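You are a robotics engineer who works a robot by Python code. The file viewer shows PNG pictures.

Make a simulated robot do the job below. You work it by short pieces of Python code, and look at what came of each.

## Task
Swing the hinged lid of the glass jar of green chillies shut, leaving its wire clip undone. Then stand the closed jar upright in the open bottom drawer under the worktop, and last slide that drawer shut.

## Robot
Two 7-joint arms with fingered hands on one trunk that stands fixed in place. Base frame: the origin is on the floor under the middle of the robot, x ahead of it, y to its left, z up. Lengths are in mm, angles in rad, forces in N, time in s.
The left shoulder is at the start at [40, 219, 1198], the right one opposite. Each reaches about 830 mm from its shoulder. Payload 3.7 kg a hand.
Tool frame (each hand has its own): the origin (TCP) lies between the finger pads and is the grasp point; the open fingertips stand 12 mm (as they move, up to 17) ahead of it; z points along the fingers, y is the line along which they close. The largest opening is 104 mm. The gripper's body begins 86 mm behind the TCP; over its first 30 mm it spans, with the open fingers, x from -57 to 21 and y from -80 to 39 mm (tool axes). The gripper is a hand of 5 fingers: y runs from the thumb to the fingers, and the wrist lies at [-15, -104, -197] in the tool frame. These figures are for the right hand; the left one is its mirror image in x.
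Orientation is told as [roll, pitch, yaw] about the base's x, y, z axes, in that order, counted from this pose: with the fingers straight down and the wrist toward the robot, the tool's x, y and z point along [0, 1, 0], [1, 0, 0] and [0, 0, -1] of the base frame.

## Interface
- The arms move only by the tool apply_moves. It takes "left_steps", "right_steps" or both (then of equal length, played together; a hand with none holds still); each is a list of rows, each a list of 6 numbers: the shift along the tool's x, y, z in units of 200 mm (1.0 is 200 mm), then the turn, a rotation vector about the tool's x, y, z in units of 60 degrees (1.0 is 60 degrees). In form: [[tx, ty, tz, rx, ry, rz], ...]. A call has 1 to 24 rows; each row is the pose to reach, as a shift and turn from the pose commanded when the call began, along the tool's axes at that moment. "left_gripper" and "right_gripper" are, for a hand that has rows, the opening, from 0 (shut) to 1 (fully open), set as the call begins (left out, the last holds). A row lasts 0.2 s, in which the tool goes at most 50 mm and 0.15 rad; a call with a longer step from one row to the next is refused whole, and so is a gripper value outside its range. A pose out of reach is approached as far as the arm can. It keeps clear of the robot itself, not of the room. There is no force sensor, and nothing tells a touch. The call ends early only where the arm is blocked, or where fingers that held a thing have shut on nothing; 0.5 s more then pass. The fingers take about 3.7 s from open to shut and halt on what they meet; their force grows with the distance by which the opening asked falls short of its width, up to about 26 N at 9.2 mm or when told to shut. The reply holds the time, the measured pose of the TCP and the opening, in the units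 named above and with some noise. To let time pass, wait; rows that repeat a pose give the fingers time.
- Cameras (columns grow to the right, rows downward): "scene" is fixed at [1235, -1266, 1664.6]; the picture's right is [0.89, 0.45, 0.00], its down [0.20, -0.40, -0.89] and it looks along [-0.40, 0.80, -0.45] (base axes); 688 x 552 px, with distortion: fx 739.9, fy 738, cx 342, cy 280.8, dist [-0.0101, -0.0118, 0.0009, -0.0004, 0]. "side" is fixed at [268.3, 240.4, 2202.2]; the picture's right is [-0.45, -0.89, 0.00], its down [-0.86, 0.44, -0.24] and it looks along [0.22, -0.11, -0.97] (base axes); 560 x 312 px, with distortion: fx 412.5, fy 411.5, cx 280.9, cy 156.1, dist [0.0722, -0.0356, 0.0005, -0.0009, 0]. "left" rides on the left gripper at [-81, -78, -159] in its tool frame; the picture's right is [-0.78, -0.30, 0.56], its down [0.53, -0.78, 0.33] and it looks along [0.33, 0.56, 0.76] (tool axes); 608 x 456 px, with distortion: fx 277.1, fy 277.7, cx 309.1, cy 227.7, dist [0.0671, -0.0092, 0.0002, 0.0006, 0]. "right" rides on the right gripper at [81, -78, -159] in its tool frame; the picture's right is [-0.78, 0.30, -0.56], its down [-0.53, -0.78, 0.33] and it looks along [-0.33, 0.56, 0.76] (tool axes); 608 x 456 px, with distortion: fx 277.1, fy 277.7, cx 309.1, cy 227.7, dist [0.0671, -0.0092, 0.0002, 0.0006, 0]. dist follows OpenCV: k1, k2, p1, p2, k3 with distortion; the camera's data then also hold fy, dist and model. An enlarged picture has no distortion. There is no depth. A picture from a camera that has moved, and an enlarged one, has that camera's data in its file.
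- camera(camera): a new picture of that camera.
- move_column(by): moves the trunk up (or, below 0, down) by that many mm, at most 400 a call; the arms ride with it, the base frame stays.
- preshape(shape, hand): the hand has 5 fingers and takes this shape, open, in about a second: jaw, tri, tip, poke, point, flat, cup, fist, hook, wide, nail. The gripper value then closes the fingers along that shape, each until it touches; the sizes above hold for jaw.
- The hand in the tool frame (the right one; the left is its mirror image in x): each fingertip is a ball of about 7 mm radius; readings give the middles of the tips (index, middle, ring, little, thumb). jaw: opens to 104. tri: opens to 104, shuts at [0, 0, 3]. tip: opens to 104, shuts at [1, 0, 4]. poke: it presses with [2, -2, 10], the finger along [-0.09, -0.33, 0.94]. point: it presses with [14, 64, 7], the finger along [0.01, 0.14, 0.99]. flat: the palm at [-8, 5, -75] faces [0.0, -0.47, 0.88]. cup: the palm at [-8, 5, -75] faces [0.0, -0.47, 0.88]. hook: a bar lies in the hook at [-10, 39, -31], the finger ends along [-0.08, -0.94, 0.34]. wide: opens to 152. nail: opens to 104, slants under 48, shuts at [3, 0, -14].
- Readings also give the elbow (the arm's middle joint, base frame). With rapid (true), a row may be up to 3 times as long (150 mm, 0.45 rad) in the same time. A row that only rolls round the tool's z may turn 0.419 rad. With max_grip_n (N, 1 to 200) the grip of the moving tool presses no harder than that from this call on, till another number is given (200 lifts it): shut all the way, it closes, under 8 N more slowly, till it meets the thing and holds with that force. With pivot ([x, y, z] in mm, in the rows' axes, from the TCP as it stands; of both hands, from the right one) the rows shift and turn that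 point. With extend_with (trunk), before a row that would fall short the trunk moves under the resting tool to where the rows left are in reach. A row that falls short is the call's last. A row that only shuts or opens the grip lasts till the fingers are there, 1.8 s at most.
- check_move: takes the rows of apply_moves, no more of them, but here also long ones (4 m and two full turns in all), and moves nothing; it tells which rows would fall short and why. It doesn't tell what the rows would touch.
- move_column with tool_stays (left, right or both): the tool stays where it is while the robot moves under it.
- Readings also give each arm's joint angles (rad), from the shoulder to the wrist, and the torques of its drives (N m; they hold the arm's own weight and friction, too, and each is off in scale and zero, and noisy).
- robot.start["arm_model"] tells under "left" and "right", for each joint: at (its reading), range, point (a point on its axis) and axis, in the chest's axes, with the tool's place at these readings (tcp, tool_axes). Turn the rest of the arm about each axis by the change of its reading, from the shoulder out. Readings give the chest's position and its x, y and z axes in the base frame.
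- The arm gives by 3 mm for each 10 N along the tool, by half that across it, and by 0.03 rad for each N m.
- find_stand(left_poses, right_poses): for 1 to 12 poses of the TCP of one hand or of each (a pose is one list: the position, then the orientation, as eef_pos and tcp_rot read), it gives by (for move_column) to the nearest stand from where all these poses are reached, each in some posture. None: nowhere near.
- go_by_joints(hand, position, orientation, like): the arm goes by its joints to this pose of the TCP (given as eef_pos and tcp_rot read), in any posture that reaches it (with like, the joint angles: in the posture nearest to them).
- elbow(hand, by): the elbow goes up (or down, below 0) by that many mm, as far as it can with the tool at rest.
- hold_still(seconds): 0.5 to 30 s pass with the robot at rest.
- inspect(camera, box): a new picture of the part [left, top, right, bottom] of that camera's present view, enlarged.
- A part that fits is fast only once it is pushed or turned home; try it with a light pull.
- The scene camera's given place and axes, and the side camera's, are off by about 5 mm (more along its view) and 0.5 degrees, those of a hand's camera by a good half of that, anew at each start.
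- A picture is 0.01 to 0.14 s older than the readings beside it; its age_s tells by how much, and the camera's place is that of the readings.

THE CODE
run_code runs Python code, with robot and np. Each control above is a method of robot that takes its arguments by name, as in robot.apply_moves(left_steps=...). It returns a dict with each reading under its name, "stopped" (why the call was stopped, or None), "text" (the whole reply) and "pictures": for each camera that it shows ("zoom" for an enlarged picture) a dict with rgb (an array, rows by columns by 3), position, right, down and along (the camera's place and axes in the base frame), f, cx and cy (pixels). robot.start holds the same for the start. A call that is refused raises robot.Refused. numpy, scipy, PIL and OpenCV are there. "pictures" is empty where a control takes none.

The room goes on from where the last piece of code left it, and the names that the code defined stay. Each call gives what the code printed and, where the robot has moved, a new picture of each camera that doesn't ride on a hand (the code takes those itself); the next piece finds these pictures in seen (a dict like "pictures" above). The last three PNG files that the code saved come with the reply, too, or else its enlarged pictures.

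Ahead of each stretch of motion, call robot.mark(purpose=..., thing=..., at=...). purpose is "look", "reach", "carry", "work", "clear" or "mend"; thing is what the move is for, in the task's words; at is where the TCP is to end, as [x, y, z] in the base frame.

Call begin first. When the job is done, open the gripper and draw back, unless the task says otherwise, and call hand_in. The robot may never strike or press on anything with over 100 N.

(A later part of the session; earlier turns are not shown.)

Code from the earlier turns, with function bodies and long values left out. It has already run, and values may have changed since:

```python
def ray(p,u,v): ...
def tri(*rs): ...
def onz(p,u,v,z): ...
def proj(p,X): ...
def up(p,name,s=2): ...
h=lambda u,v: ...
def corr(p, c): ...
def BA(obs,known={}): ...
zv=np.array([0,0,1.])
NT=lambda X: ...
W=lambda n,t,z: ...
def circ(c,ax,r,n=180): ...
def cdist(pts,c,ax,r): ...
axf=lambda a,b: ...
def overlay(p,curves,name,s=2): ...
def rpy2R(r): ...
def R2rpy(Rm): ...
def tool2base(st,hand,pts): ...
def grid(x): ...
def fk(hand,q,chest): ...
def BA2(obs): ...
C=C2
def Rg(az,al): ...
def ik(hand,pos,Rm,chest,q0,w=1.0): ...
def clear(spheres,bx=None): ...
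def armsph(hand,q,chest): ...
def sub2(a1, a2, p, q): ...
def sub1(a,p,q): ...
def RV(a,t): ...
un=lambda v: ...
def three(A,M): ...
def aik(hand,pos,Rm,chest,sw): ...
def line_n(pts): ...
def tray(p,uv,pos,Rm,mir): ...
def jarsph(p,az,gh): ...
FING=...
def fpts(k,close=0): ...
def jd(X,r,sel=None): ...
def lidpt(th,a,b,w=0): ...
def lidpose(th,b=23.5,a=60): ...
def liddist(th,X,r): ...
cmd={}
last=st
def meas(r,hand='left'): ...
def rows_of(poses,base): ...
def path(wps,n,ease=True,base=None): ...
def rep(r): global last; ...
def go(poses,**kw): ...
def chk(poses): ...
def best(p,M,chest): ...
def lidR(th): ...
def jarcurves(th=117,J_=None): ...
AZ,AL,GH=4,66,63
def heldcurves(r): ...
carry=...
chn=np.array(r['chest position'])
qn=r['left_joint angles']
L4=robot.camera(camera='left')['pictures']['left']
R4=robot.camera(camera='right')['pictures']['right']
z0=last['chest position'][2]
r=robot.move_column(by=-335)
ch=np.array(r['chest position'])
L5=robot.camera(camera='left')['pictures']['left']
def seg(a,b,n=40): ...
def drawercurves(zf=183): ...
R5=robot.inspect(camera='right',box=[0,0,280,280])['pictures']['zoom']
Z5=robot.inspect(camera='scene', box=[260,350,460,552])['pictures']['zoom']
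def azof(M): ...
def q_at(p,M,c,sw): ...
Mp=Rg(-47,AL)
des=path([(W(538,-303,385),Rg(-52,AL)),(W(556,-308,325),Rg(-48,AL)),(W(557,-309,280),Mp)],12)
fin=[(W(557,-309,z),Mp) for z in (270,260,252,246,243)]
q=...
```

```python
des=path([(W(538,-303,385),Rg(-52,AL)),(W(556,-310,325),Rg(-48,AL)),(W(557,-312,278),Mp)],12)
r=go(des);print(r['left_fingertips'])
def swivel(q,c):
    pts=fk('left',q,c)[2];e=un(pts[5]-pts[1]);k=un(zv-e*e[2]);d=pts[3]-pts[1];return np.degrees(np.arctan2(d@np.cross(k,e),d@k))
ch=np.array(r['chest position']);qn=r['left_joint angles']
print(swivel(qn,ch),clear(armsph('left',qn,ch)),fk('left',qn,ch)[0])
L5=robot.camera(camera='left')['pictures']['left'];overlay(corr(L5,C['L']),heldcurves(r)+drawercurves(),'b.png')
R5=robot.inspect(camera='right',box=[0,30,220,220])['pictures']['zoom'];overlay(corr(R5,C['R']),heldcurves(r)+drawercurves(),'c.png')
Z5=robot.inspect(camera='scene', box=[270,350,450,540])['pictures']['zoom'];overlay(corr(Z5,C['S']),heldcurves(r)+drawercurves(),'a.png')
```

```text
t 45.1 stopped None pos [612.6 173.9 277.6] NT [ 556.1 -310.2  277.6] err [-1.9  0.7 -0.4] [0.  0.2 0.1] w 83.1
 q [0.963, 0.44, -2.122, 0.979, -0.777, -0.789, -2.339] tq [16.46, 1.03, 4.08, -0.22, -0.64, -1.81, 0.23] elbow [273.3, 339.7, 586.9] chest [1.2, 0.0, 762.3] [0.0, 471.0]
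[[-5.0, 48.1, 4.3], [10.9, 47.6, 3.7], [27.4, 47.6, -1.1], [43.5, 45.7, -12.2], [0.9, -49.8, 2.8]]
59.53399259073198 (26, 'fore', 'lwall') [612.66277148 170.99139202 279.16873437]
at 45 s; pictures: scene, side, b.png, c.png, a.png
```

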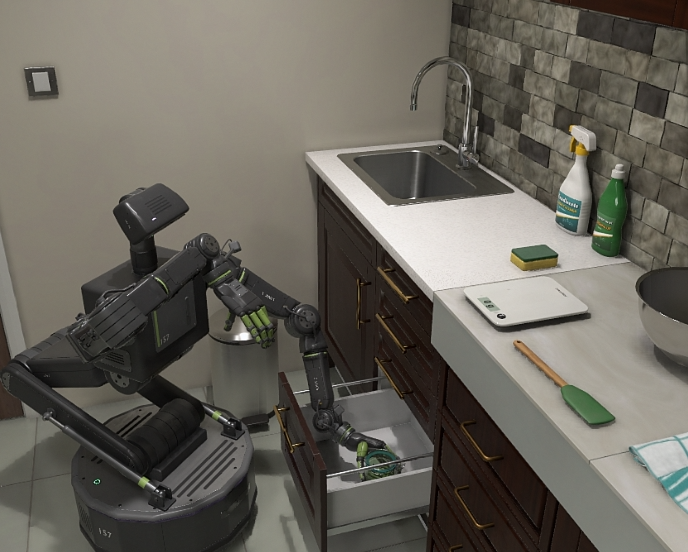

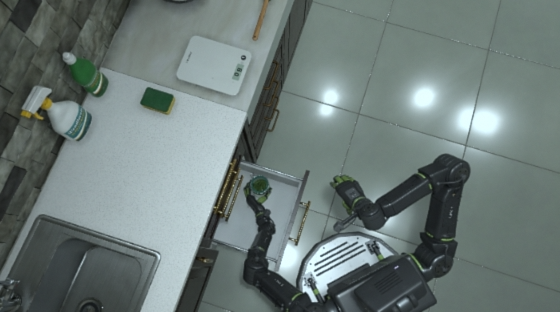

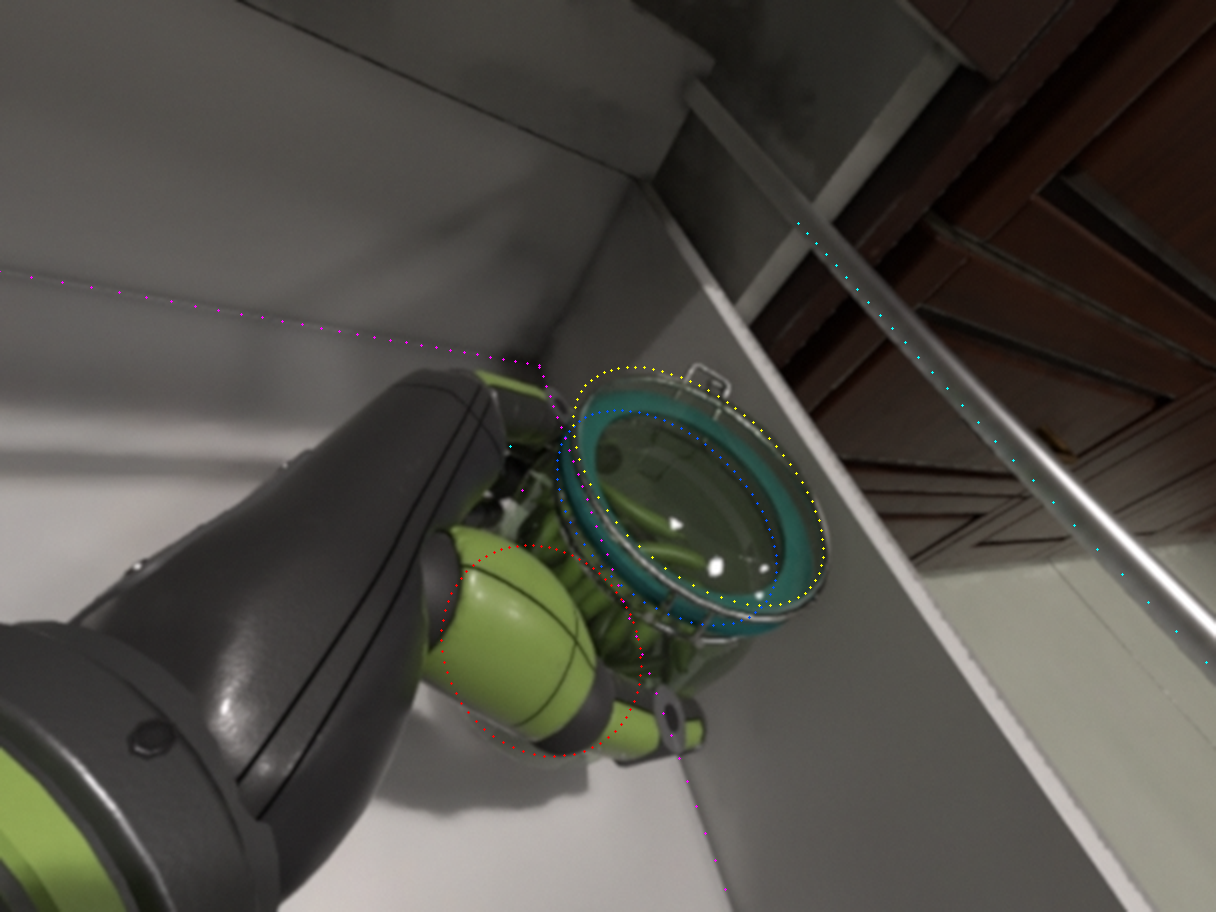

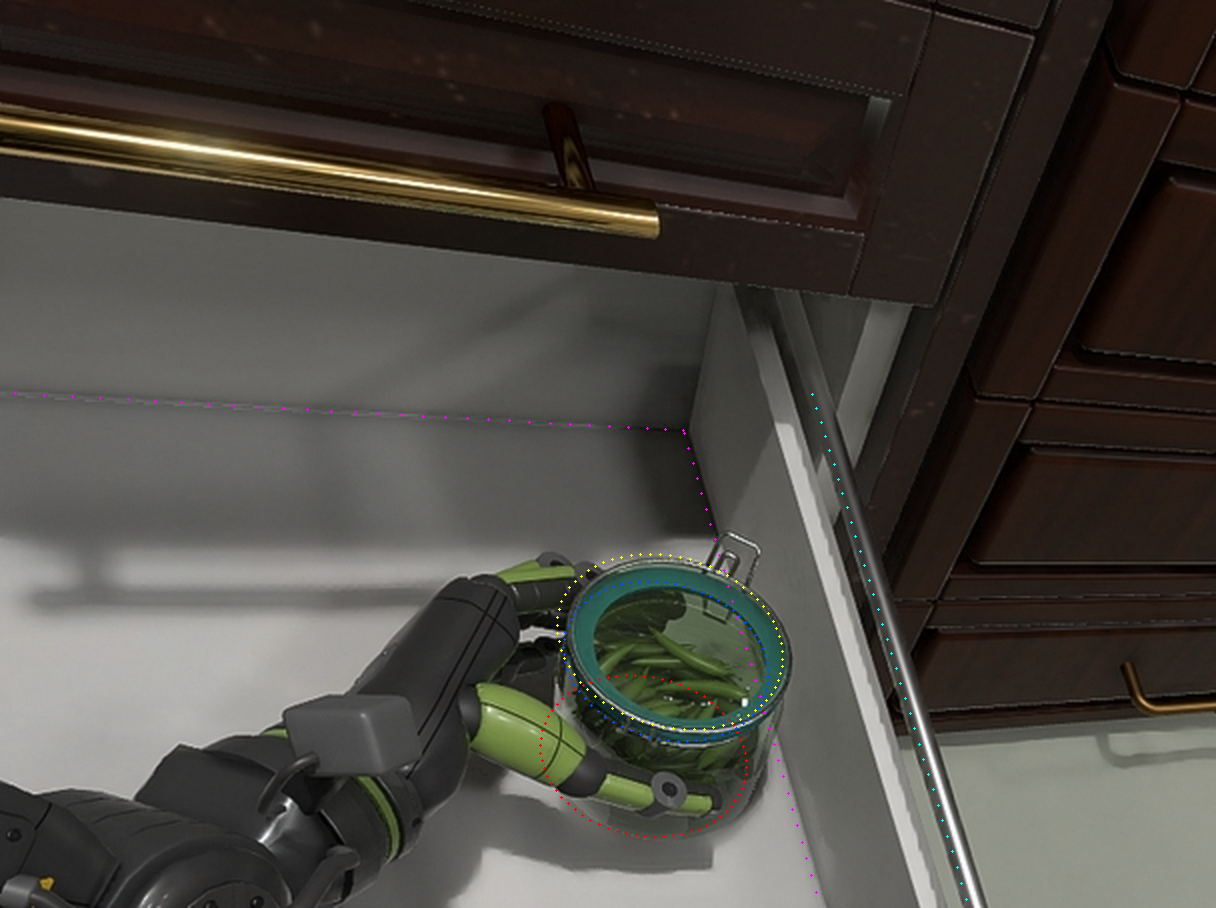

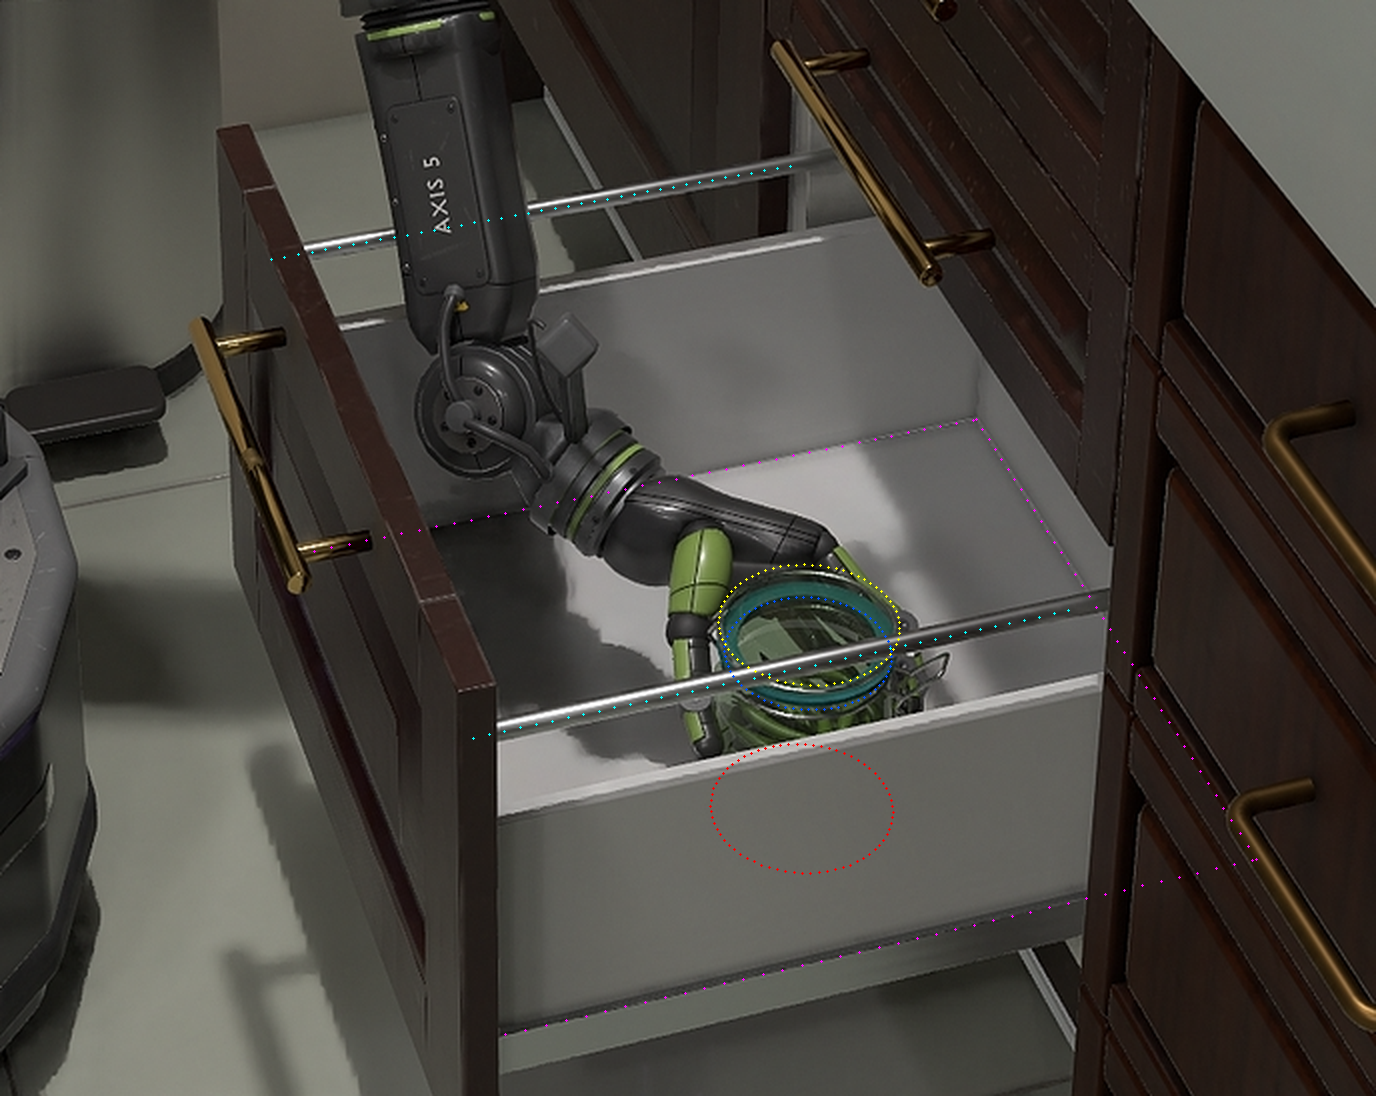

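```python
r=robot.elbow(hand='left',by=15);rep(r);print(r['text'][-200:])
ch=np.array(r['chest position']);qn=r['left_joint angles'];print(swivel(qn,ch),clear(armsph('left',qn,ch)))
if np.linalg.norm(meas(r)[0]-cmd['left'][0])<4:
    r=go([(W(557,-312,z),Mp) for z in (274,267,260,254,250,247.5,245.5)]);print(r['left_fingertips'])
    ch=np.array(r['chest position']);qn=r['left_joint angles'];print(swivel(qn,ch),clear(armsph('left',qn,ch)))
L6=robot.camera(camera='left')['pictures']['left'];up(L6,'b.png')
R6=robot.inspect(camera='right',box=[50,115,170,225])['pictures']['zoom'];up(R6,'c.png')
Z6=robot.inspect(camera='side', box=[225,165,315,265])['pictures']['zoom'];up(Z6,'a.png')
```

```text
t 46.1 stopped None pos [613.7 173.8 278.3] NT [ 556.8 -311.1  278.3] err [-0.8  0.6  0.3] [-0.   0.3 -0. ] w 83.1
 q [1.035, 0.389, -2.318, 0.974, -0.681, -0.848, -2.243] tq [16.56, 1.09, 3.99, -1.46, -0.59, -1.79, 0.17] elbow [291.0, 326.0, 599.2] chest [1.3, 0.0, 762.6] [0.0, 471.0]
05, 0.01]
right_elbow: [267.1, -351.5, 940.8]
trunk travel left (down, up): [0.0, 471.0]
chest position: [1.3, 0.0, 762.6]
chest axes: [[1.0, 0.0, -0.0014], [0.0, 1.0, -0.0005], [0.0014, 0.0005, 1.0]]
48.732145211416444 (31, 'wrist', 'fwall')
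t 47.8 stopped None pos [613.3 171.9 248.7] NT [ 555.2 -312.1  248.7] err [-1.2 -1.3  3.2] [ 0.1 -0.   0.1] w 83.0
 q [0.874, 0.349, -2.107, 0.759, -0.878, -0.747, -2.21] tq [12.39, 1.55, 1.9, -0.93, 0.04, -1.04, 0.15] elbow [265.3, 313.8, 562.2] chest [1.8, 0.1, 762.8] [0.0, 471.0]
[[-5.9, 48.0, 3.5], [10.9, 47.6, 3.7], [28.1, 46.8, 0.7], [43.5, 45.7, -12.2], [0.0, -50.1, 3.3]]
58.94982432375922 (15, 'fore', 'lwall')
at 48 s; pictures: scene, side, b.png, c.png, a.png
```

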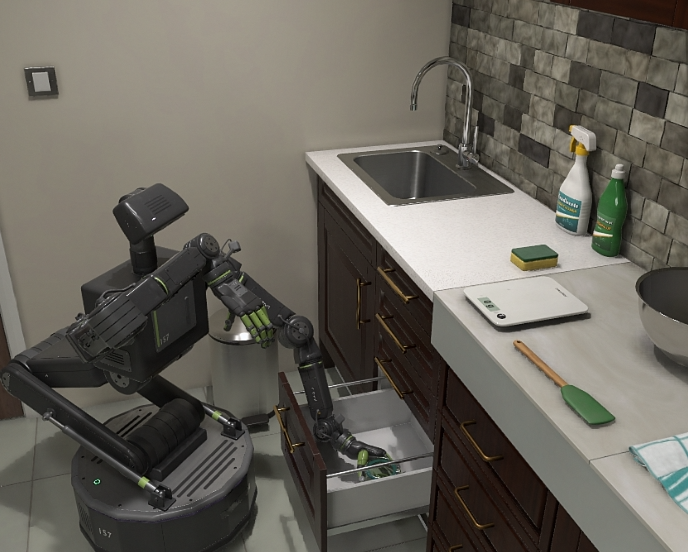

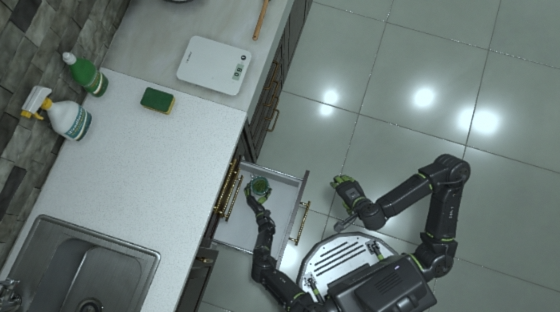

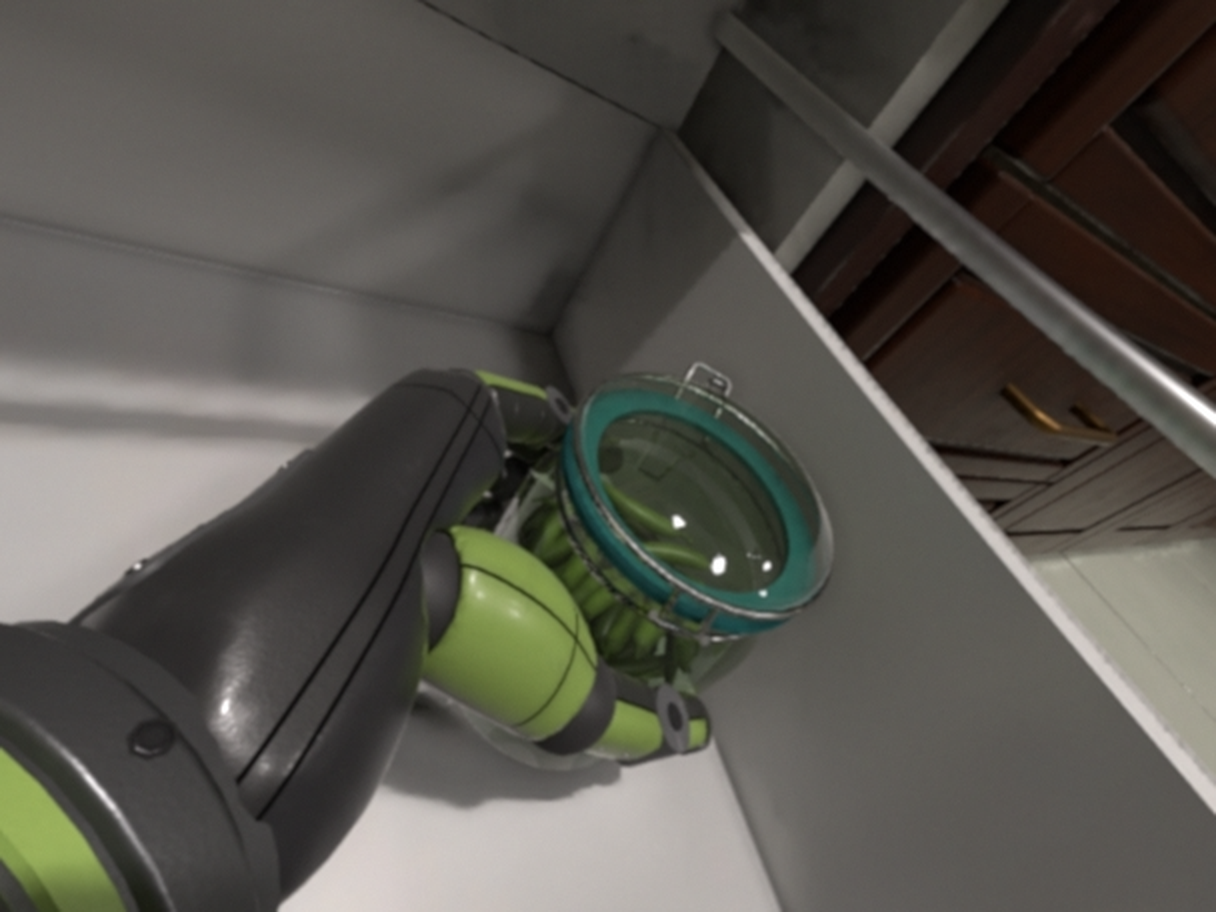

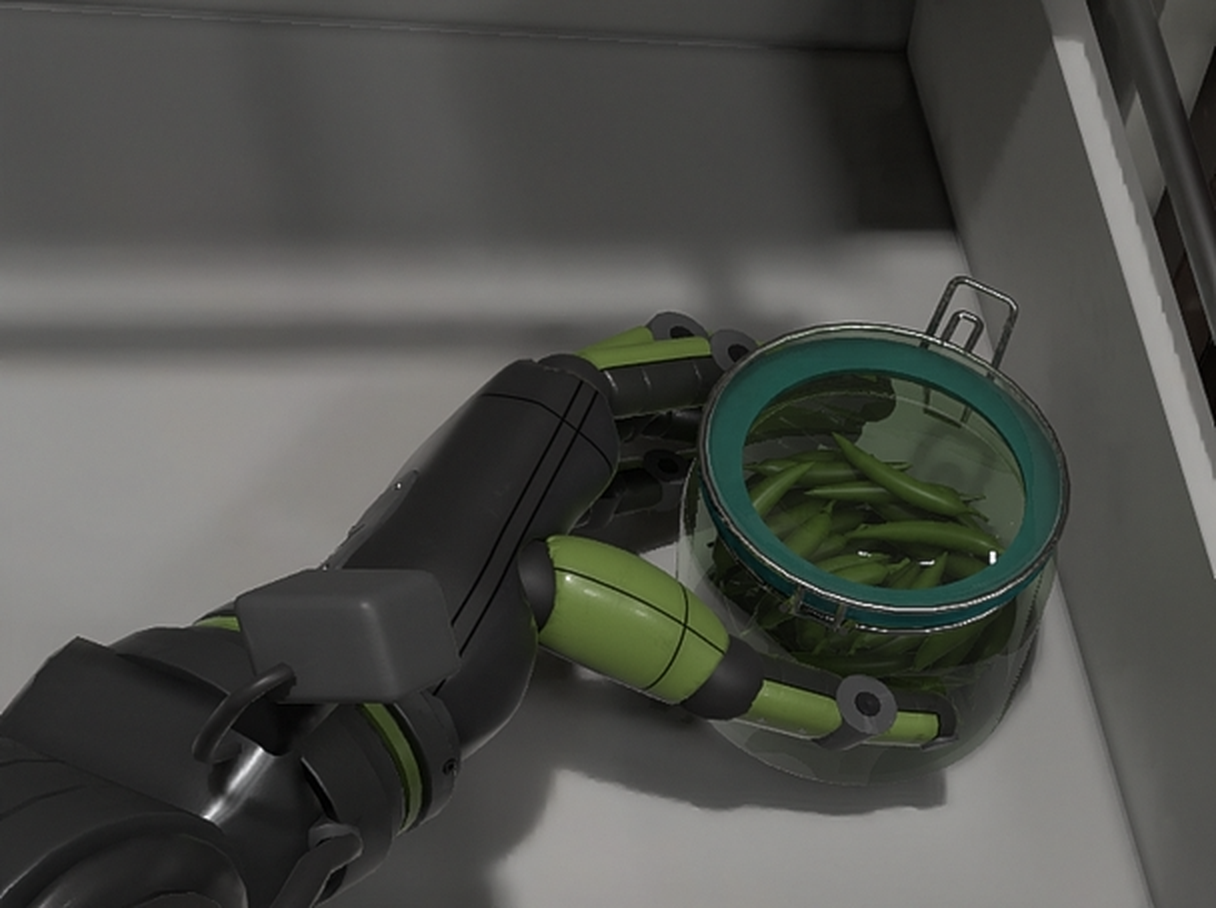

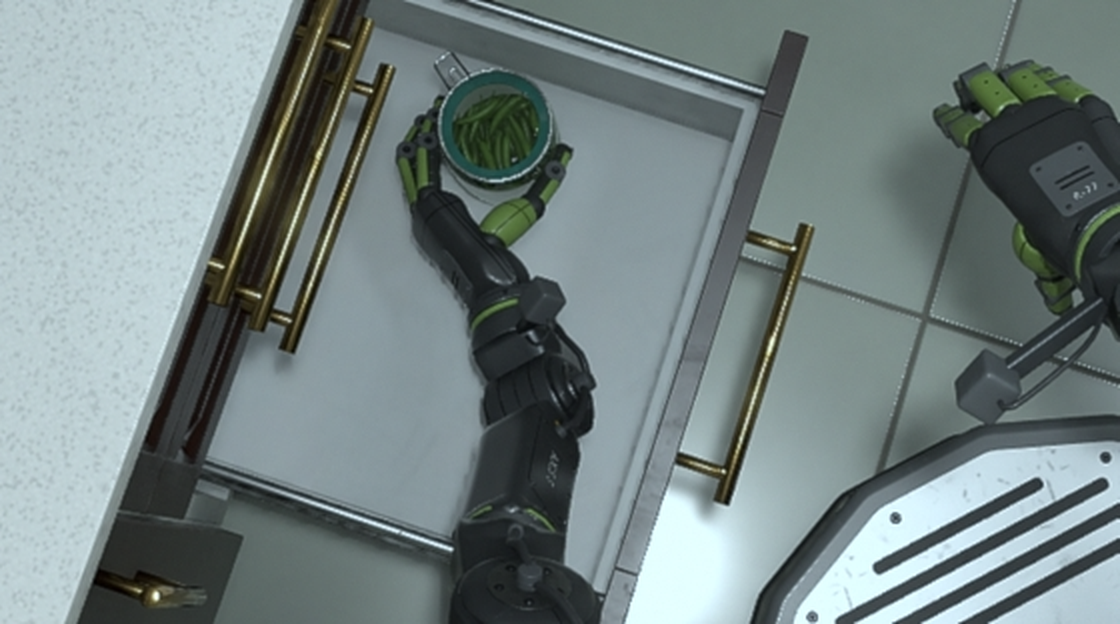

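```python
ch=np.array([1.5,0,762.5]);rs=armsph('right',last['right_joint angles'],ch)
for az in (10,25):
  for al in (50,58,66,75):
    for t in (-215,):
        o=[]
        for n in (285,340,645):
            b=best(W(n,t,345),Rg(az,al),ch)
            o.append((b,None if b is None else fk('left',b[2],ch)[2][5].round().tolist()))
        print(az,al,t);[print('   ',x) for x in o]
Z7=robot.inspect(camera='scene', box=[60,250,360,530])['pictures']['zoom']
c7=corr(Z7,C['S']);w=W(290,-215,345)+Rg(20,62)@np.array([15,-104,-197])
overlay(c7,[circ(w,w-c7['position'],47,60),np.linspace([110,-130,480],[110,130,480],30),np.linspace([110,-130,480],[110,-130,800],30),circ([0,0,280],zv,290,90)],'a.png')
Z8=robot.inspect(camera='side', box=[270,170,470,310])['pictures']['zoom'];c8=corr(Z8,C['D'])
overlay(c8,[circ(w,w-c8['position'],47,60),np.linspace([110,-130,480],[110,130,480],30),np.linspace([110,-130,800],[110,130,800],30),circ([0,0,280],zv,290,90)],'b.png')
```

```text
10 50 -215
    ((0.1, 69, [1.25, -0.3, -2.41, 1.57, 1.14, -1.9, -2.06]), [215.0, -81.0, 460.0])
    ((0.15, 66, [1.29, -0.16, -2.4, 1.61, 1.03, -1.86, -2.14]), [253.0, -43.0, 462.0])
    ((0.25, 54, [1.33, 0.35, -2.31, 1.2, 0.64, -1.34, -2.75]), [468.0, 171.0, 461.0])
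10 58 -215
    ((0.04, 69, [1.19, -0.35, -2.47, 1.51, 1.09, -1.97, -1.97]), [198.0, -85.0, 438.0])
    ((0.08, 66, [1.23, -0.2, -2.46, 1.55, 0.98, -1.93, -2.04]), [240.0, -43.0, 435.0])
    ((0.34, 60, [1.23, 0.38, -2.21, 1.18, 0.43, -1.42, -2.66]), [455.0, 173.0, 438.0])
10 66 -215
    (None, None)
    ((0.02, 63, [1.19, -0.27, -2.54, 1.48, 0.98, -1.97, -1.93]), [228.0, -48.0, 413.0])
    ((0.42, 66, [1.12, 0.38, -2.11, 1.13, 0.23, -1.49, -2.58]), [443.0, 169.0, 412.0])
10 75 -215
    (None, None)
    (None, None)
    ((0.48, 72, [1.0, 0.36, -2.0, 1.03, 0.02, -1.53, -2.5]), [434.0, 167.0, 382.0])
25 50 -215
    ((0.07, 72, [1.21, -0.32, -2.33, 1.38, 1.29, -1.93, -2.04]), [250.0, -114.0, 461.0])
    ((0.16, 63, [1.3, -0.24, -2.4, 1.42, 1.29, -1.83, -2.09]), [289.0, -74.0, 460.0])
    ((0.24, 54, [1.29, 0.21, -2.3, 0.95, 0.89, -1.43, -2.76]), [505.0, 143.0, 459.0])
25 58 -215
    ((0.01, 72, [1.15, -0.36, -2.39, 1.3, 1.24, -2.0, -1.96]), [241.0, -118.0, 436.0])
    ((0.11, 63, [1.24, -0.29, -2.44, 1.35, 1.24, -1.9, -2.0]), [277.0, -83.0, 439.0])
    ((0.34, 60, [1.2, 0.21, -2.21, 0.92, 0.69, -1.5, -2.66]), [491.0, 136.0, 434.0])
25 66 -215
    (None, None)
    ((0.04, 63, [1.17, -0.33, -2.5, 1.26, 1.2, -1.97, -1.93]), [268.0, -86.0, 412.0])
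    ((0.42, 66, [1.11, 0.2, -2.11, 0.85, 0.49, -1.56, -2.59]), [485.0, 132.0, 413.0])
25 75 -215
    (None, None)
    (None, None)
    ((0.43, 69, [1.01, 0.14, -2.07, 0.7, 0.33, -1.58, -2.49]), [476.0, 127.0, 381.0])
at 48 s; pictures: a.png, b.png
```

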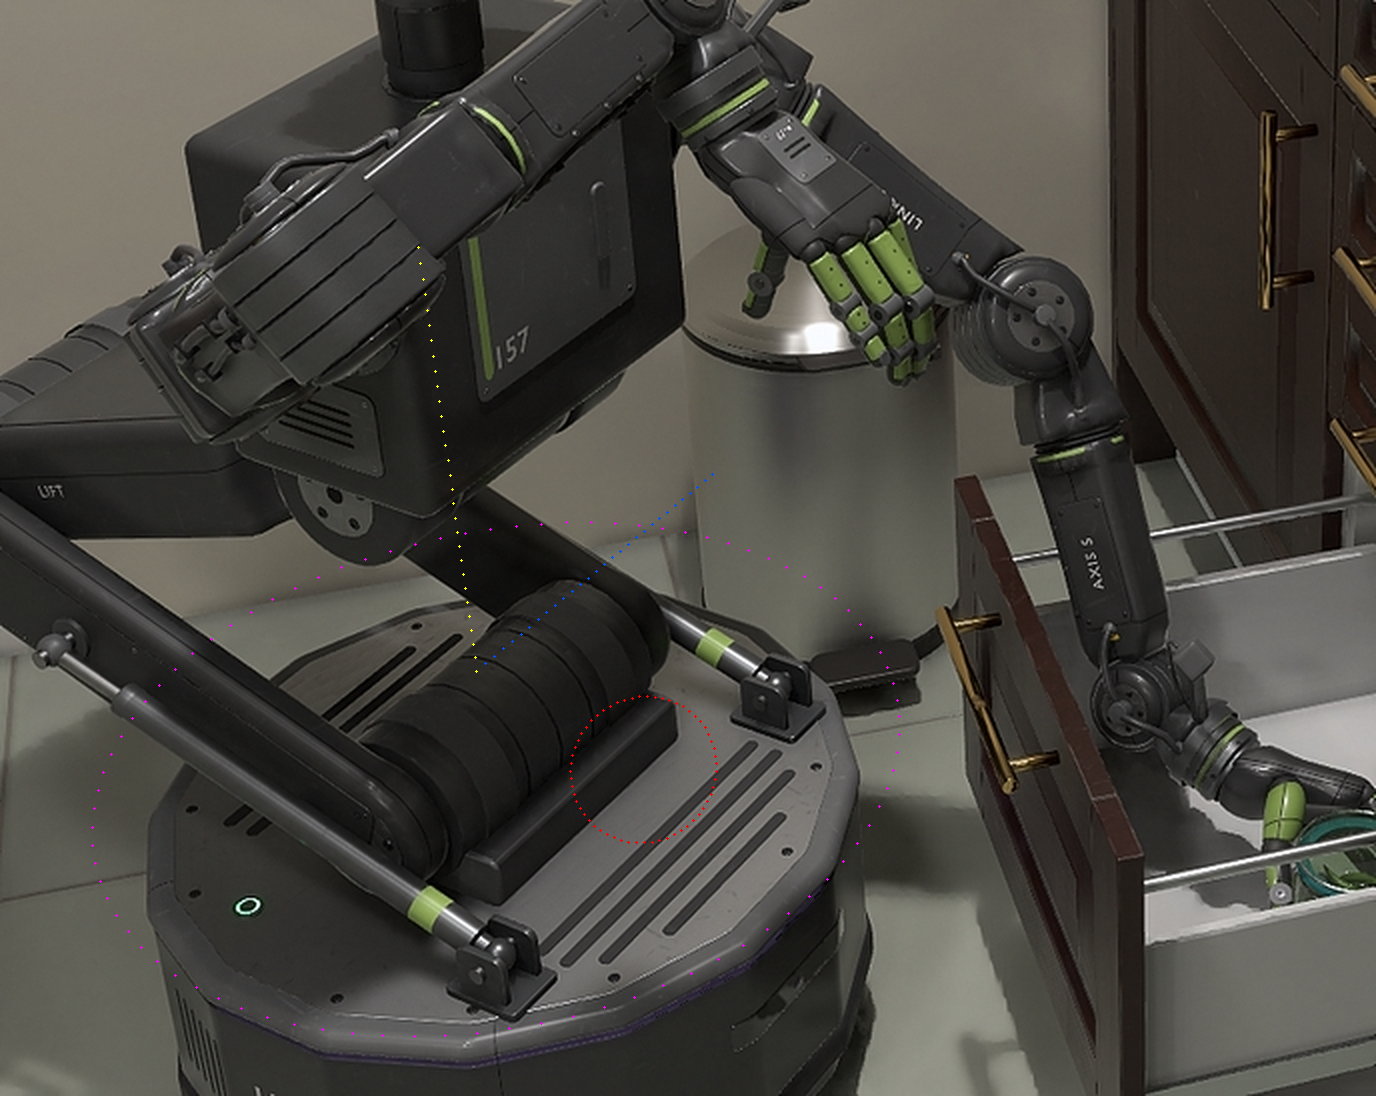

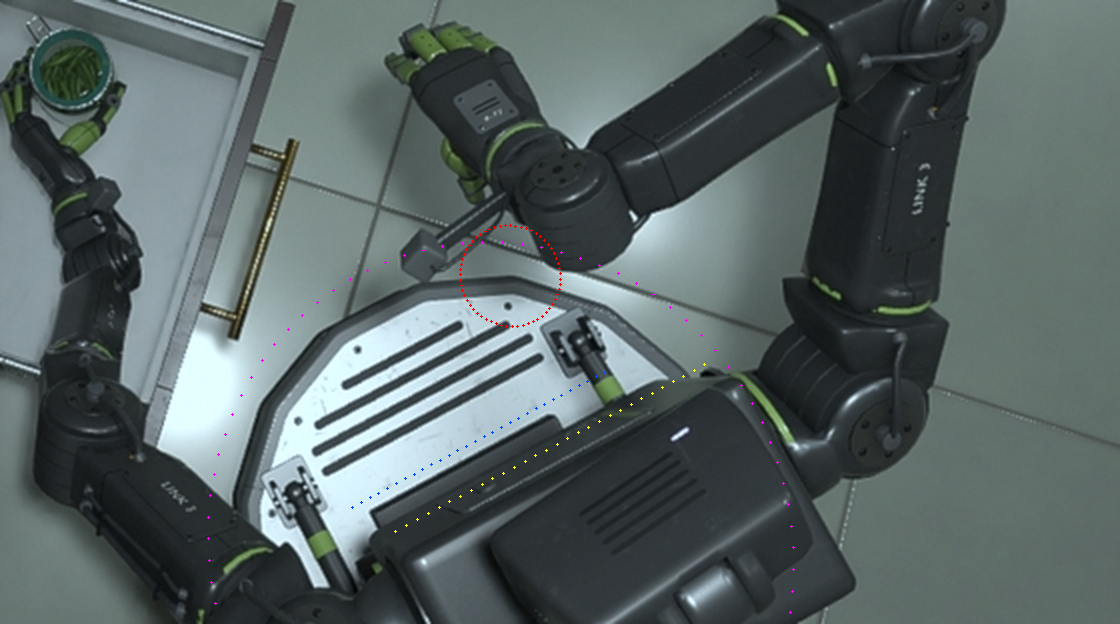

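```python
Mq=Rg(-8,56);TP,ZP=-205,394
out=path([(W(555,-303,275),Mp),(W(546,-285,335),Rg(-48,AL)),(W(515,-268,410),Rg(-48,64)),(W(470,-255,475),Rg(-42,62)),(W(425,-245,505),Rg(-35,60))],13)
over=path([(W(350,-228,512),Rg(-24,58)),(W(285,-213,490),Rg(-15,56)),(W(252,-206,440),Rg(-10,56)),(W(252,TP,402),Mq),(W(262,TP,ZP),Mq)],15,base=out[-1])
push=[(W(n,TP,ZP),Mq) for n in (300,400,500,600)]
Jd=W(556,-313,184)
def handsph(p,M,c): return [(k,X,r_) for k in FING for X,r_ in zip(fpts(k,c)[0][::4]@M.T+p,fpts(k)[1][::4])]
for i,(p,M) in enumerate(out+over+push):
    b=best(p,M,ch);c=-12 if i<13 else min(44,-12+(i-12)*4)
    q=q_at(p,M,ch,60);q=b[2] if q is None else q
    sp=armsph('left',q,ch)[6:]+handsph(p,M,c)
    print(i,NT(p),b,clear(sp),'jar',round(jd(np.array([s[1] for s in sp])-Jd,np.array([s[2] for s in sp]))[0]),'R',round(min(np.linalg.norm(a[1]-c[1])-a[2]-c[2] for a in sp for c in rs)))
chk((out+over)[1::2]+push)
```

```text
0 [ 556.6 -309.2  254.5] (0.69, 72, [0.8, 0.41, -1.86, 0.81, -1.01, -0.68, -2.31]) (12, 'fore', 'lwall') jar 10 R 282
1 [ 555.2 -303.7  272.6] (0.61, 69, [0.86, 0.48, -1.93, 0.96, -0.91, -0.73, -2.39]) (15, 'fore', 'lwall') jar 11 R 282
2 [ 552.3 -295.4  299.7] (0.54, 66, [0.95, 0.57, -1.99, 1.15, -0.82, -0.78, -2.47]) (21, 'fore', 'lwall') jar 16 R 283
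3 [ 548.  -287.3  326.6] (0.49, 63, [1.04, 0.63, -2.07, 1.3, -0.74, -0.83, -2.51]) (29, 'fore', 'lwall') jar 22 R 283
4 [ 540.5 -280.6  352.9] (0.4, 63, [1.11, 0.7, -2.1, 1.45, -0.68, -0.87, -2.6]) (29, 'wrist', 'front') jar 32 R 283
5 [ 530.1 -274.9  378.9] (0.36, 60, [1.22, 0.73, -2.2, 1.6, -0.59, -0.93, -2.64]) (21, 'wrist', 'front') jar 51 R 281
6 [ 518.  -269.4  404.1] (0.29, 60, [1.31, 0.76, -2.25, 1.73, -0.52, -0.98, -2.71]) (23, 'wrist', 'front') jar 72 R 280
7 [ 504.7 -264.1  428.7] (0.24, 60, [1.39, 0.77, -2.29, 1.86, -0.42, -1.06, -2.77]) (33, 'wrist', 'front') jar 95 R 272
8 [ 489.1 -259.8  452.8] (0.2, 60, [1.48, 0.76, -2.34, 1.98, -0.32, -1.17, -2.8]) (45, 'th', 'front') jar 120 R 246
9 [ 471.2 -255.3  473.8] (0.18, 60, [1.55, 0.73, -2.38, 2.09, -0.23, -1.29, -2.82]) (43, 'th', 'front') jar 142 R 222
10 [ 449.9 -250.3  490.9] (0.17, 60, [1.61, 0.65, -2.4, 2.19, -0.1, -1.46, -2.8]) (51, 'th', 'front') jar 164 R 197
11 [ 433.6 -246.8  500.7] (0.18, 63, [1.6, 0.62, -2.35, 2.24, -0.03, -1.57, -2.82]) (60, 'th', 'front') jar 178 R 181
12 [ 425. -245.  505.] (0.21, 63, [1.61, 0.58, -2.36, 2.27, 0.02, -1.63, -2.8]) (64, 'th', 'front') jar 185 R 170
13 [ 418.4 -243.5  506.7] (0.21, 63, [1.61, 0.55, -2.36, 2.28, 0.05, -1.67, -2.77]) (66, 'th', 'front') jar 190 R 163
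14 [ 405.3 -240.6  509.1] (0.21, 66, [1.58, 0.51, -2.31, 2.31, 0.1, -1.76, -2.77]) (69, 'th', 'front') jar 200 R 150
15 [ 385.9 -236.2  511.2] (0.15, 60, [1.66, 0.34, -2.39, 2.33, 0.28, -1.86, -2.58]) (68, 'kn', 'front') jar 213 R 132
16 [ 366.7 -231.8  511.9] (0.11, 54, [1.72, 0.15, -2.44, 2.34, 0.48, -1.9, -2.38]) (56, 'lit', 'front') jar 227 R 117
17 [ 347.8 -227.5  512. ] (0.1, 48, [1.79, -0.03, -2.46, 2.33, 0.7, -1.88, -2.19]) (47, 'lit', 'front') jar 241 R 105
18 [ 328.  -222.9  509. ] (0.11, 48, [1.79, -0.13, -2.43, 2.32, 0.84, -1.9, -2.09]) (44, 'lit', 'front') jar 255 R 98
19 [ 308.4 -218.3  502.4] (0.13, 45, [1.82, -0.27, -2.43, 2.28, 1.0, -1.85, -1.98]) (41, 'ring', 'front') jar 268 R 71
20 [ 291.  -214.3  493.8] (0.09, 51, [1.74, -0.3, -2.39, 2.24, 1.07, -1.92, -1.97]) (44, 'ring', 'front') jar 278 R 70
21 [ 276.6 -211.2  483.3] (0.06, 54, [1.69, -0.34, -2.37, 2.19, 1.12, -1.95, -1.93]) (44, 'ring', 'h4') jar 285 R 63
22 [ 262.6 -208.4  467.1] (0.01, 57, [1.62, -0.39, -2.39, 2.13, 1.15, -1.97, -1.9]) (35, 'ring', 'h4') jar 290 R 59
Traceback (most recent call last):
  File "code33", line 10, in <module>
    q=q_at(p,M,ch,60);q=b[2] if q is None else q
                        ~^^^
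TypeError: 'NoneType' object is not subscriptable
at 48 s; pictures: none, as the robot has not moved
```

```python
def chestd(q):
    lo=np.array([-110,-140,610]);hi=np.array([108,140,860])
    return round(min(np.linalg.norm(np.maximum(0,np.maximum(lo-X,X-hi)))-r_ for nm,X,r_ in armsph('left',q,ch) if nm!='upper'))
res=[]
for az in (-50,-40,-30,-20):
  for al in (25,35,45,55):
    for t in (-170,-210,-250):
        M=Rg(az,al);bs=[best(W(n,t,z),M,ch) for n,z in ((350,490),(250,450),(250,380),(580,380))]
        if None in bs: continue
        res.append((min(b[0] for b in bs),az,al,t,[(b[0],b[1]) for b in bs],[chestd(b[2]) for b in bs],bs[1][2],bs[3][2]))
res.sort(reverse=True)
for x in res[:14]: print(x)
```

```text
(0.11, -20, 45, -250, [(0.25, 54), (0.11, 63), (0.12, 69), (0.12, 51)], [92, 28, 75, 244], [1.59, -0.27, -2.28, 2.06, 1.0, -1.9, -2.31], [1.52, 0.49, -2.42, 1.62, 0.36, -1.19, -2.88])
(0.11, -50, 55, -250, [(0.14, 60), (0.11, 66), (0.16, 81), (0.25, 54)], [81, 34, 92, 271], [1.46, 0.04, -2.46, 2.29, 0.11, -1.9, -2.64], [1.37, 0.79, -2.3, 1.56, -0.48, -0.71, -2.75])
(0.09, -20, 45, -210, [(0.2, 54), (0.09, 60), (0.1, 66), (0.12, 51)], [66, 4, 60, 247], [1.62, -0.31, -2.34, 2.18, 1.06, -1.89, -2.15], [1.52, 0.6, -2.44, 1.73, 0.27, -1.22, -2.85])
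(0.09, -30, 45, -250, [(0.25, 60), (0.16, 60), (0.13, 69), (0.09, 48)], [88, 22, 73, 251], [1.62, -0.23, -2.33, 2.16, 0.84, -1.85, -2.38], [1.55, 0.55, -2.47, 1.65, 0.19, -1.05, -2.9])
(0.07, -30, 45, -210, [(0.12, 66), (0.12, 57), (0.07, 69), (0.07, 51)], [58, 1, 59, 253], [1.64, -0.28, -2.41, 2.27, 0.88, -1.87, -2.21], [1.52, 0.7, -2.44, 1.75, 0.09, -1.08, -2.93])
(0.07, -40, 55, -250, [(0.19, 66), (0.07, 57), (0.07, 72), (0.21, 54)], [75, 30, 87, 264], [1.56, -0.21, -2.49, 2.22, 0.5, -1.93, -2.3], [1.39, 0.72, -2.33, 1.61, -0.26, -0.92, -2.79])
(0.07, -40, 45, -210, [(0.07, 66), (0.1, 57), (0.07, 72), (0.07, 48)], [58, 0, 59, 266], [1.62, -0.19, -2.46, 2.35, 0.64, -1.89, -2.34], [1.55, 0.75, -2.49, 1.73, -0.08, -0.9, -2.94])
(0.06, -40, 45, -250, [(0.19, 57), (0.18, 60), (0.15, 72), (0.06, 48)], [88, 25, 72, 260], [1.61, -0.14, -2.38, 2.24, 0.62, -1.83, -2.5], [1.54, 0.64, -2.47, 1.64, 0.01, -0.88, -2.94])
(0.05, -50, 45, -210, [(0.05, 57), (0.09, 66), (0.11, 81), (0.06, 48)], [64, 5, 62, 279], [1.51, 0.05, -2.45, 2.41, 0.28, -1.91, -2.68], [1.55, 0.83, -2.47, 1.69, -0.27, -0.71, -2.94])
(0.05, -50, 45, -250, [(0.11, 54), (0.2, 66), (0.15, 75), (0.05, 48)], [91, 29, 76, 267], [1.53, 0.04, -2.37, 2.3, 0.33, -1.81, -2.75], [1.54, 0.71, -2.46, 1.6, -0.17, -0.7, -2.95])
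(0.04, -20, 55, -250, [(0.15, 51), (0.04, 60), (0.05, 66), (0.24, 57)], [75, 30, 81, 246], [1.55, -0.35, -2.38, 2.04, 0.94, -1.96, -2.12], [1.39, 0.55, -2.32, 1.61, 0.1, -1.27, -2.76])
(0.04, -20, 45, -170, [(0.08, 57), (0.06, 60), (0.04, 69), (0.11, 54)], [36, -13, 47, 237], [1.6, -0.34, -2.4, 2.29, 1.09, -1.92, -1.99], [1.49, 0.75, -2.4, 1.83, 0.16, -1.25, -2.89])
(0.04, -30, 55, -250, [(0.16, 57), (0.07, 57), (0.04, 66), (0.21, 54)], [70, 29, 83, 255], [1.57, -0.31, -2.45, 2.14, 0.76, -1.94, -2.17], [1.41, 0.63, -2.36, 1.63, -0.07, -1.11, -2.77])
(0.02, -50, 55, -210, [(0.06, 63), (0.02, 87), (0.12, 87), (0.25, 54)], [56, 19, 82, 283], [1.21, 0.3, -2.35, 2.38, -0.21, -1.98, -2.96], [1.35, 0.91, -2.28, 1.64, -0.57, -0.7, -2.75])
at 48 s; pictures: none, as the robot has not moved
```

```python
def chestd(q,c):
    lo=c+np.array([-110,-140,-152]);hi=c+np.array([108,140,100])
    return round(min(np.linalg.norm(np.maximum(0,np.maximum(lo-X,X-hi)))-r_ for nm,X,r_ in armsph('left',q,c) if nm!='upper'))
res=[]
for dz in (90,140,190):
 c=ch+zv*dz
 for az in (-50,-40,-30,-20):
  for al in (30,38,46,54):
    for t in (-200,-240):
        M=Rg(az,al);bs=[best(W(n,t,z),M,c) for n,z in ((350,490),(250,450),(250,380),(580,380))]
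        if None in bs: continue
        res.append((min(b[0] for b in bs),dz,az,al,t,[(b[0],b[1]) for b in bs],[chestd(b[2],c) for b in bs],bs[2][2],bs[3][2]))
res.sort(reverse=True)
for x in res[:14]: print(x)
```

```text
(0.22, 190, -40, 54, -240, [(0.22, 75), (0.22, 96), (0.28, 102), (0.55, 60)], [162, 137, 118, 178], [0.64, 0.09, -2.29, 1.27, -0.35, -1.54, -2.72], [0.78, 0.41, -2.01, 0.73, -0.73, -0.67, -2.45])
(0.2, 190, -30, 46, -240, [(0.22, 78), (0.2, 96), (0.25, 99), (0.29, 51)], [156, 127, 107, 177], [0.71, -0.02, -2.32, 1.27, -0.01, -1.63, -2.73], [0.93, 0.33, -2.28, 0.86, -0.12, -0.81, -2.71])
(0.2, 190, -40, 54, -200, [(0.2, 75), (0.21, 105), (0.28, 108), (0.56, 57)], [157, 147, 130, 195], [0.6, 0.18, -2.28, 1.35, -0.44, -1.59, -2.72], [0.76, 0.52, -2.0, 0.86, -0.78, -0.72, -2.44])
(0.18, 190, -30, 54, -240, [(0.26, 81), (0.18, 108), (0.31, 108), (0.44, 60)], [158, 123, 104, 170], [0.6, 0.01, -2.24, 1.19, -0.24, -1.63, -2.69], [0.81, 0.35, -2.09, 0.77, -0.41, -0.82, -2.56])
(0.17, 190, -30, 38, -200, [(0.19, 75), (0.17, 96), (0.22, 99), (0.17, 45)], [142, 134, 118, 200], [0.75, 0.04, -2.33, 1.43, 0.09, -1.67, -2.79], [1.03, 0.41, -2.38, 1.04, 0.03, -0.83, -2.83])
(0.17, 190, -40, 46, -200, [(0.17, 72), (0.18, 96), (0.2, 102), (0.35, 51)], [147, 138, 130, 204], [0.69, 0.15, -2.33, 1.44, -0.25, -1.6, -2.8], [0.89, 0.52, -2.17, 0.97, -0.49, -0.72, -2.65])
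(0.17, 190, -50, 54, -240, [(0.17, 69), (0.19, 90), (0.24, 96), (0.59, 108)], [171, 151, 132, 166], [0.67, 0.17, -2.3, 1.32, -0.5, -1.42, -2.77], [0.48, 0.4, -1.02, 0.63, -1.97, -0.28, -2.18])
(0.17, 140, -40, 54, -240, [(0.19, 72), (0.17, 96), (0.24, 99), (0.39, 57)], [138, 130, 132, 213], [0.76, 0.13, -2.32, 1.52, -0.28, -1.68, -2.76], [0.94, 0.55, -2.12, 1.07, -0.54, -0.78, -2.61])
(0.16, 190, -20, 46, -240, [(0.25, 78), (0.16, 90), (0.3, 105), (0.25, 54)], [159, 118, 96, 167], [0.66, -0.08, -2.23, 1.17, 0.07, -1.69, -2.71], [0.93, 0.26, -2.28, 0.82, 0.09, -0.91, -2.75])
(0.16, 190, -40, 46, -240, [(0.16, 72), (0.19, 90), (0.2, 96), (0.35, 51)], [157, 139, 120, 186], [0.73, 0.06, -2.34, 1.35, -0.15, -1.54, -2.8], [0.91, 0.4, -2.22, 0.84, -0.39, -0.67, -2.65])
(0.16, 190, -50, 54, -200, [(0.17, 66), (0.16, 96), (0.24, 99), (0.73, 108)], [167, 153, 144, 183], [0.64, 0.25, -2.32, 1.4, -0.56, -1.47, -2.75], [0.37, 0.49, -0.9, 0.76, -2.06, -0.26, -2.17])
(0.16, 140, -40, 46, -240, [(0.16, 69), (0.19, 87), (0.19, 93), (0.24, 48)], [133, 123, 134, 218], [0.86, 0.08, -2.35, 1.58, -0.08, -1.67, -2.82], [1.09, 0.5, -2.33, 1.14, -0.27, -0.78, -2.73])
(0.15, 190, -20, 38, -200, [(0.24, 78), (0.15, 90), (0.28, 102), (0.15, 48)], [147, 129, 109, 191], [0.73, -0.02, -2.28, 1.35, 0.21, -1.73, -2.72], [1.03, 0.35, -2.37, 1.02, 0.23, -0.93, -2.85])
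(0.15, 140, -50, 54, -240, [(0.15, 66), (0.16, 87), (0.18, 93), (0.52, 57)], [145, 131, 147, 217], [0.8, 0.21, -2.34, 1.57, -0.42, -1.54, -2.82], [0.91, 0.59, -2.05, 1.01, -0.86, -0.61, -2.47])
at 48 s; pictures: none, as the robot has not moved
```

```python
Mq=Rg(-36,56);TP,ZP=-215,392;DZ=170
out=path([(W(555,-304,275),Mp),(W(545,-287,325),Rg(-49,AL)),(W(500,-270,368),Rg(-59,63))],9)
top=(out[-1][0]+zv*DZ,out[-1][1]);c2=ch+zv*DZ;rs2=armsph('right',last['right_joint angles'],c2)
over=path([(W(370,-240,525),Rg(-47,59)),(W(275,-222,490),Rg(-39,56)),(W(232,TP,435),Mq),(W(232,TP,ZP),Mq)],16,base=top)
push=[(W(n,TP,ZP),Mq) for n in (300,400,500,570)]
for i,(p,M) in enumerate(out):
    q=q_at(p,M,ch,60);sp=armsph('left',q,ch)[6:]+handsph(p,M,-12)
    print(i,NT(p),q.round(2),clear(sp),'jar',round(jd(np.array([s[1] for s in sp])-Jd,np.array([s[2] for s in sp]))[0]))
for dz in range(20,DZ+1,25): print(dz,clear([(a,b+zv*dz,c) for a,b,c in sp]))
for i,(p,M) in enumerate(over+push):
    b=best(p,M,c2);sp=armsph('left',b[2],c2)[6:]+handsph(p,M,min(44,-12+i*3))
    print(i,NT(p),b,clear(sp),chestd(b[2],c2),'R',round(min(np.linalg.norm(a[1]-c[1])-a[2]-c[2] for a in sp for c in rs2)))
chk(out)
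```

```text
0 [ 556.8 -310.2  252.4] [ 0.88  0.37 -2.09  0.79 -0.89 -0.75 -2.22] (12, 'fore', 'lwall') jar 9
1 [ 555.9 -306.5  266.1] [ 0.92  0.42 -2.09  0.91 -0.84 -0.77 -2.29] (15, 'fore', 'lwall') jar 12
2 [ 553.6 -300.6  286.5] [ 0.97  0.5  -2.11  1.06 -0.8  -0.8  -2.36] (19, 'fore', 'lwall') jar 11
3 [ 550.3 -293.8  307.1] [ 1.02  0.56 -2.12  1.19 -0.77 -0.82 -2.42] (23, 'fore', 'lwall') jar 16
4 [ 544.8 -286.8  325.6] [ 1.06  0.62 -2.13  1.3  -0.76 -0.84 -2.47] (27, 'fore', 'lwall') jar 18
5 [ 534.6 -280.5  341.4] [ 1.11  0.69 -2.14  1.4  -0.78 -0.81 -2.52] (28, 'wrist', 'lwall') jar 19
6 [ 519.2 -275.   355.7] [ 1.15  0.74 -2.15  1.5  -0.79 -0.78 -2.57] (31, 'wrist', 'lwall') jar 24
7 [ 506.8 -271.7  364.2] [ 1.18  0.76 -2.17  1.56 -0.79 -0.77 -2.6 ] (29, 'wrist', 'front') jar 28
8 [ 500. -270.  368.] [ 1.19  0.78 -2.17  1.6  -0.79 -0.77 -2.62] (27, 'wrist', 'front') jar 31
20 (33, 'wrist', 'front')
45 (46, 'wrist', 'front')
70 (50, 'mid', 'h3')
95 (31, 'mid', 'h3')
120 (21, 'mid', 'h3')
145 (23, 'mid', 'h3')
170 (24, 'ring', 'h3')
0 [ 491.7 -267.9  537.9] (0.35, 60, [1.19, 0.77, -2.19, 1.63, -0.75, -0.81, -2.65]) (32, 'ring', 'h3') 252 R 286
1 [ 475.2 -263.8  537.4] (0.3, 60, [1.2, 0.76, -2.22, 1.69, -0.69, -0.89, -2.7]) (51, 'ring', 'h3') 240 R 285
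2 [ 450.7 -258.   535.7] (0.26, 60, [1.21, 0.72, -2.27, 1.77, -0.61, -1.03, -2.74]) (70, 'elbow', 'top') 219 R 282
3 [ 426.4 -252.3  533.2] (0.24, 60, [1.22, 0.66, -2.33, 1.84, -0.54, -1.18, -2.76]) (73, 'elbow', 'top') 197 R 278
4 [ 402.4 -246.9  530. ] (0.21, 63, [1.19, 0.61, -2.34, 1.89, -0.49, -1.3, -2.79]) (82, 'elbow', 'top') 177 R 277
5 [ 378.5 -241.8  526.4] (0.21, 66, [1.17, 0.55, -2.36, 1.92, -0.43, -1.43, -2.8]) (86, 'lit', 'front') 163 R 273
6 [ 354.6 -236.8  522. ] (0.18, 72, [1.11, 0.49, -2.34, 1.95, -0.4, -1.54, -2.82]) (66, 'lit', 'front') 145 R 264
7 [ 329.9 -232.   515.2] (0.18, 78, [1.06, 0.42, -2.34, 1.95, -0.36, -1.65, -2.82]) (50, 'lit', 'front') 136 R 263
8 [ 305.9 -227.5  506.3] (0.2, 84, [1.02, 0.34, -2.34, 1.93, -0.32, -1.74, -2.8]) (42, 'lit', 'front') 130 R 262
9 [ 284.1 -223.6  495.6] (0.19, 90, [0.97, 0.27, -2.35, 1.9, -0.28, -1.82, -2.79]) (40, 'ring', 'front') 128 R 270
10 [ 264.7 -220.3  482.5] (0.15, 99, [0.87, 0.24, -2.3, 1.84, -0.3, -1.85, -2.82]) (41, 'lit', 'h4') 131 R 277
11 [ 244.9 -217.   463.4] (0.15, 108, [0.77, 0.21, -2.26, 1.76, -0.35, -1.86, -2.84]) (32, 'ring', 'h4') 136 R 283
12 [ 232.7 -215.1  441.3] (0.14, 108, [0.74, 0.13, -2.31, 1.65, -0.3, -1.86, -2.76]) (32, 'ring', 'h4') 130 R 282
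13 [ 232. -215.  418.] (0.19, 108, [0.7, 0.11, -2.32, 1.55, -0.3, -1.82, -2.72]) (27, 'mid', 'h4') 125 R 284
14 [ 232.  -215.   400.9] (0.23, 108, [0.67, 0.09, -2.33, 1.47, -0.3, -1.77, -2.69]) (23, 'mid', 'h4') 120 R 284
15 [ 232. -215.  392.] (0.23, 108, [0.66, 0.08, -2.33, 1.43, -0.3, -1.75, -2.68]) (24, 'mid', 'h4') 118 R 284
16 [ 300. -215.  392.] (0.3, 96, [0.71, 0.24, -2.26, 1.46, -0.38, -1.61, -2.7]) (-10, 'kn', 'h4') 145 R 289
17 [ 400. -215.  392.] (0.32, 75, [0.8, 0.42, -2.2, 1.42, -0.44, -1.37, -2.68]) (-34, 'palm', 'front') 181 R 291
18 [ 500. -215.  392.] (0.39, 60, [0.87, 0.51, -2.18, 1.26, -0.48, -1.1, -2.61]) (12, 'wrist', 'front') 201 R 290
19 [ 570. -215.  392.] (0.46, 57, [0.86, 0.54, -2.1, 1.07, -0.57, -0.88, -2.55]) (40, 'wrist', 'front') 205 R 292
every row is in reach
left fingertips at the last pose, as now bent (base frame): [[588.0, 182.0, 371.0], [584.0, 188.0, 356.0], [578.0, 197.0, 343.0], [567.0, 213.0, 336.0], [502.0, 134.0, 367.0]]
at 48 s; pictures: scene, side
```

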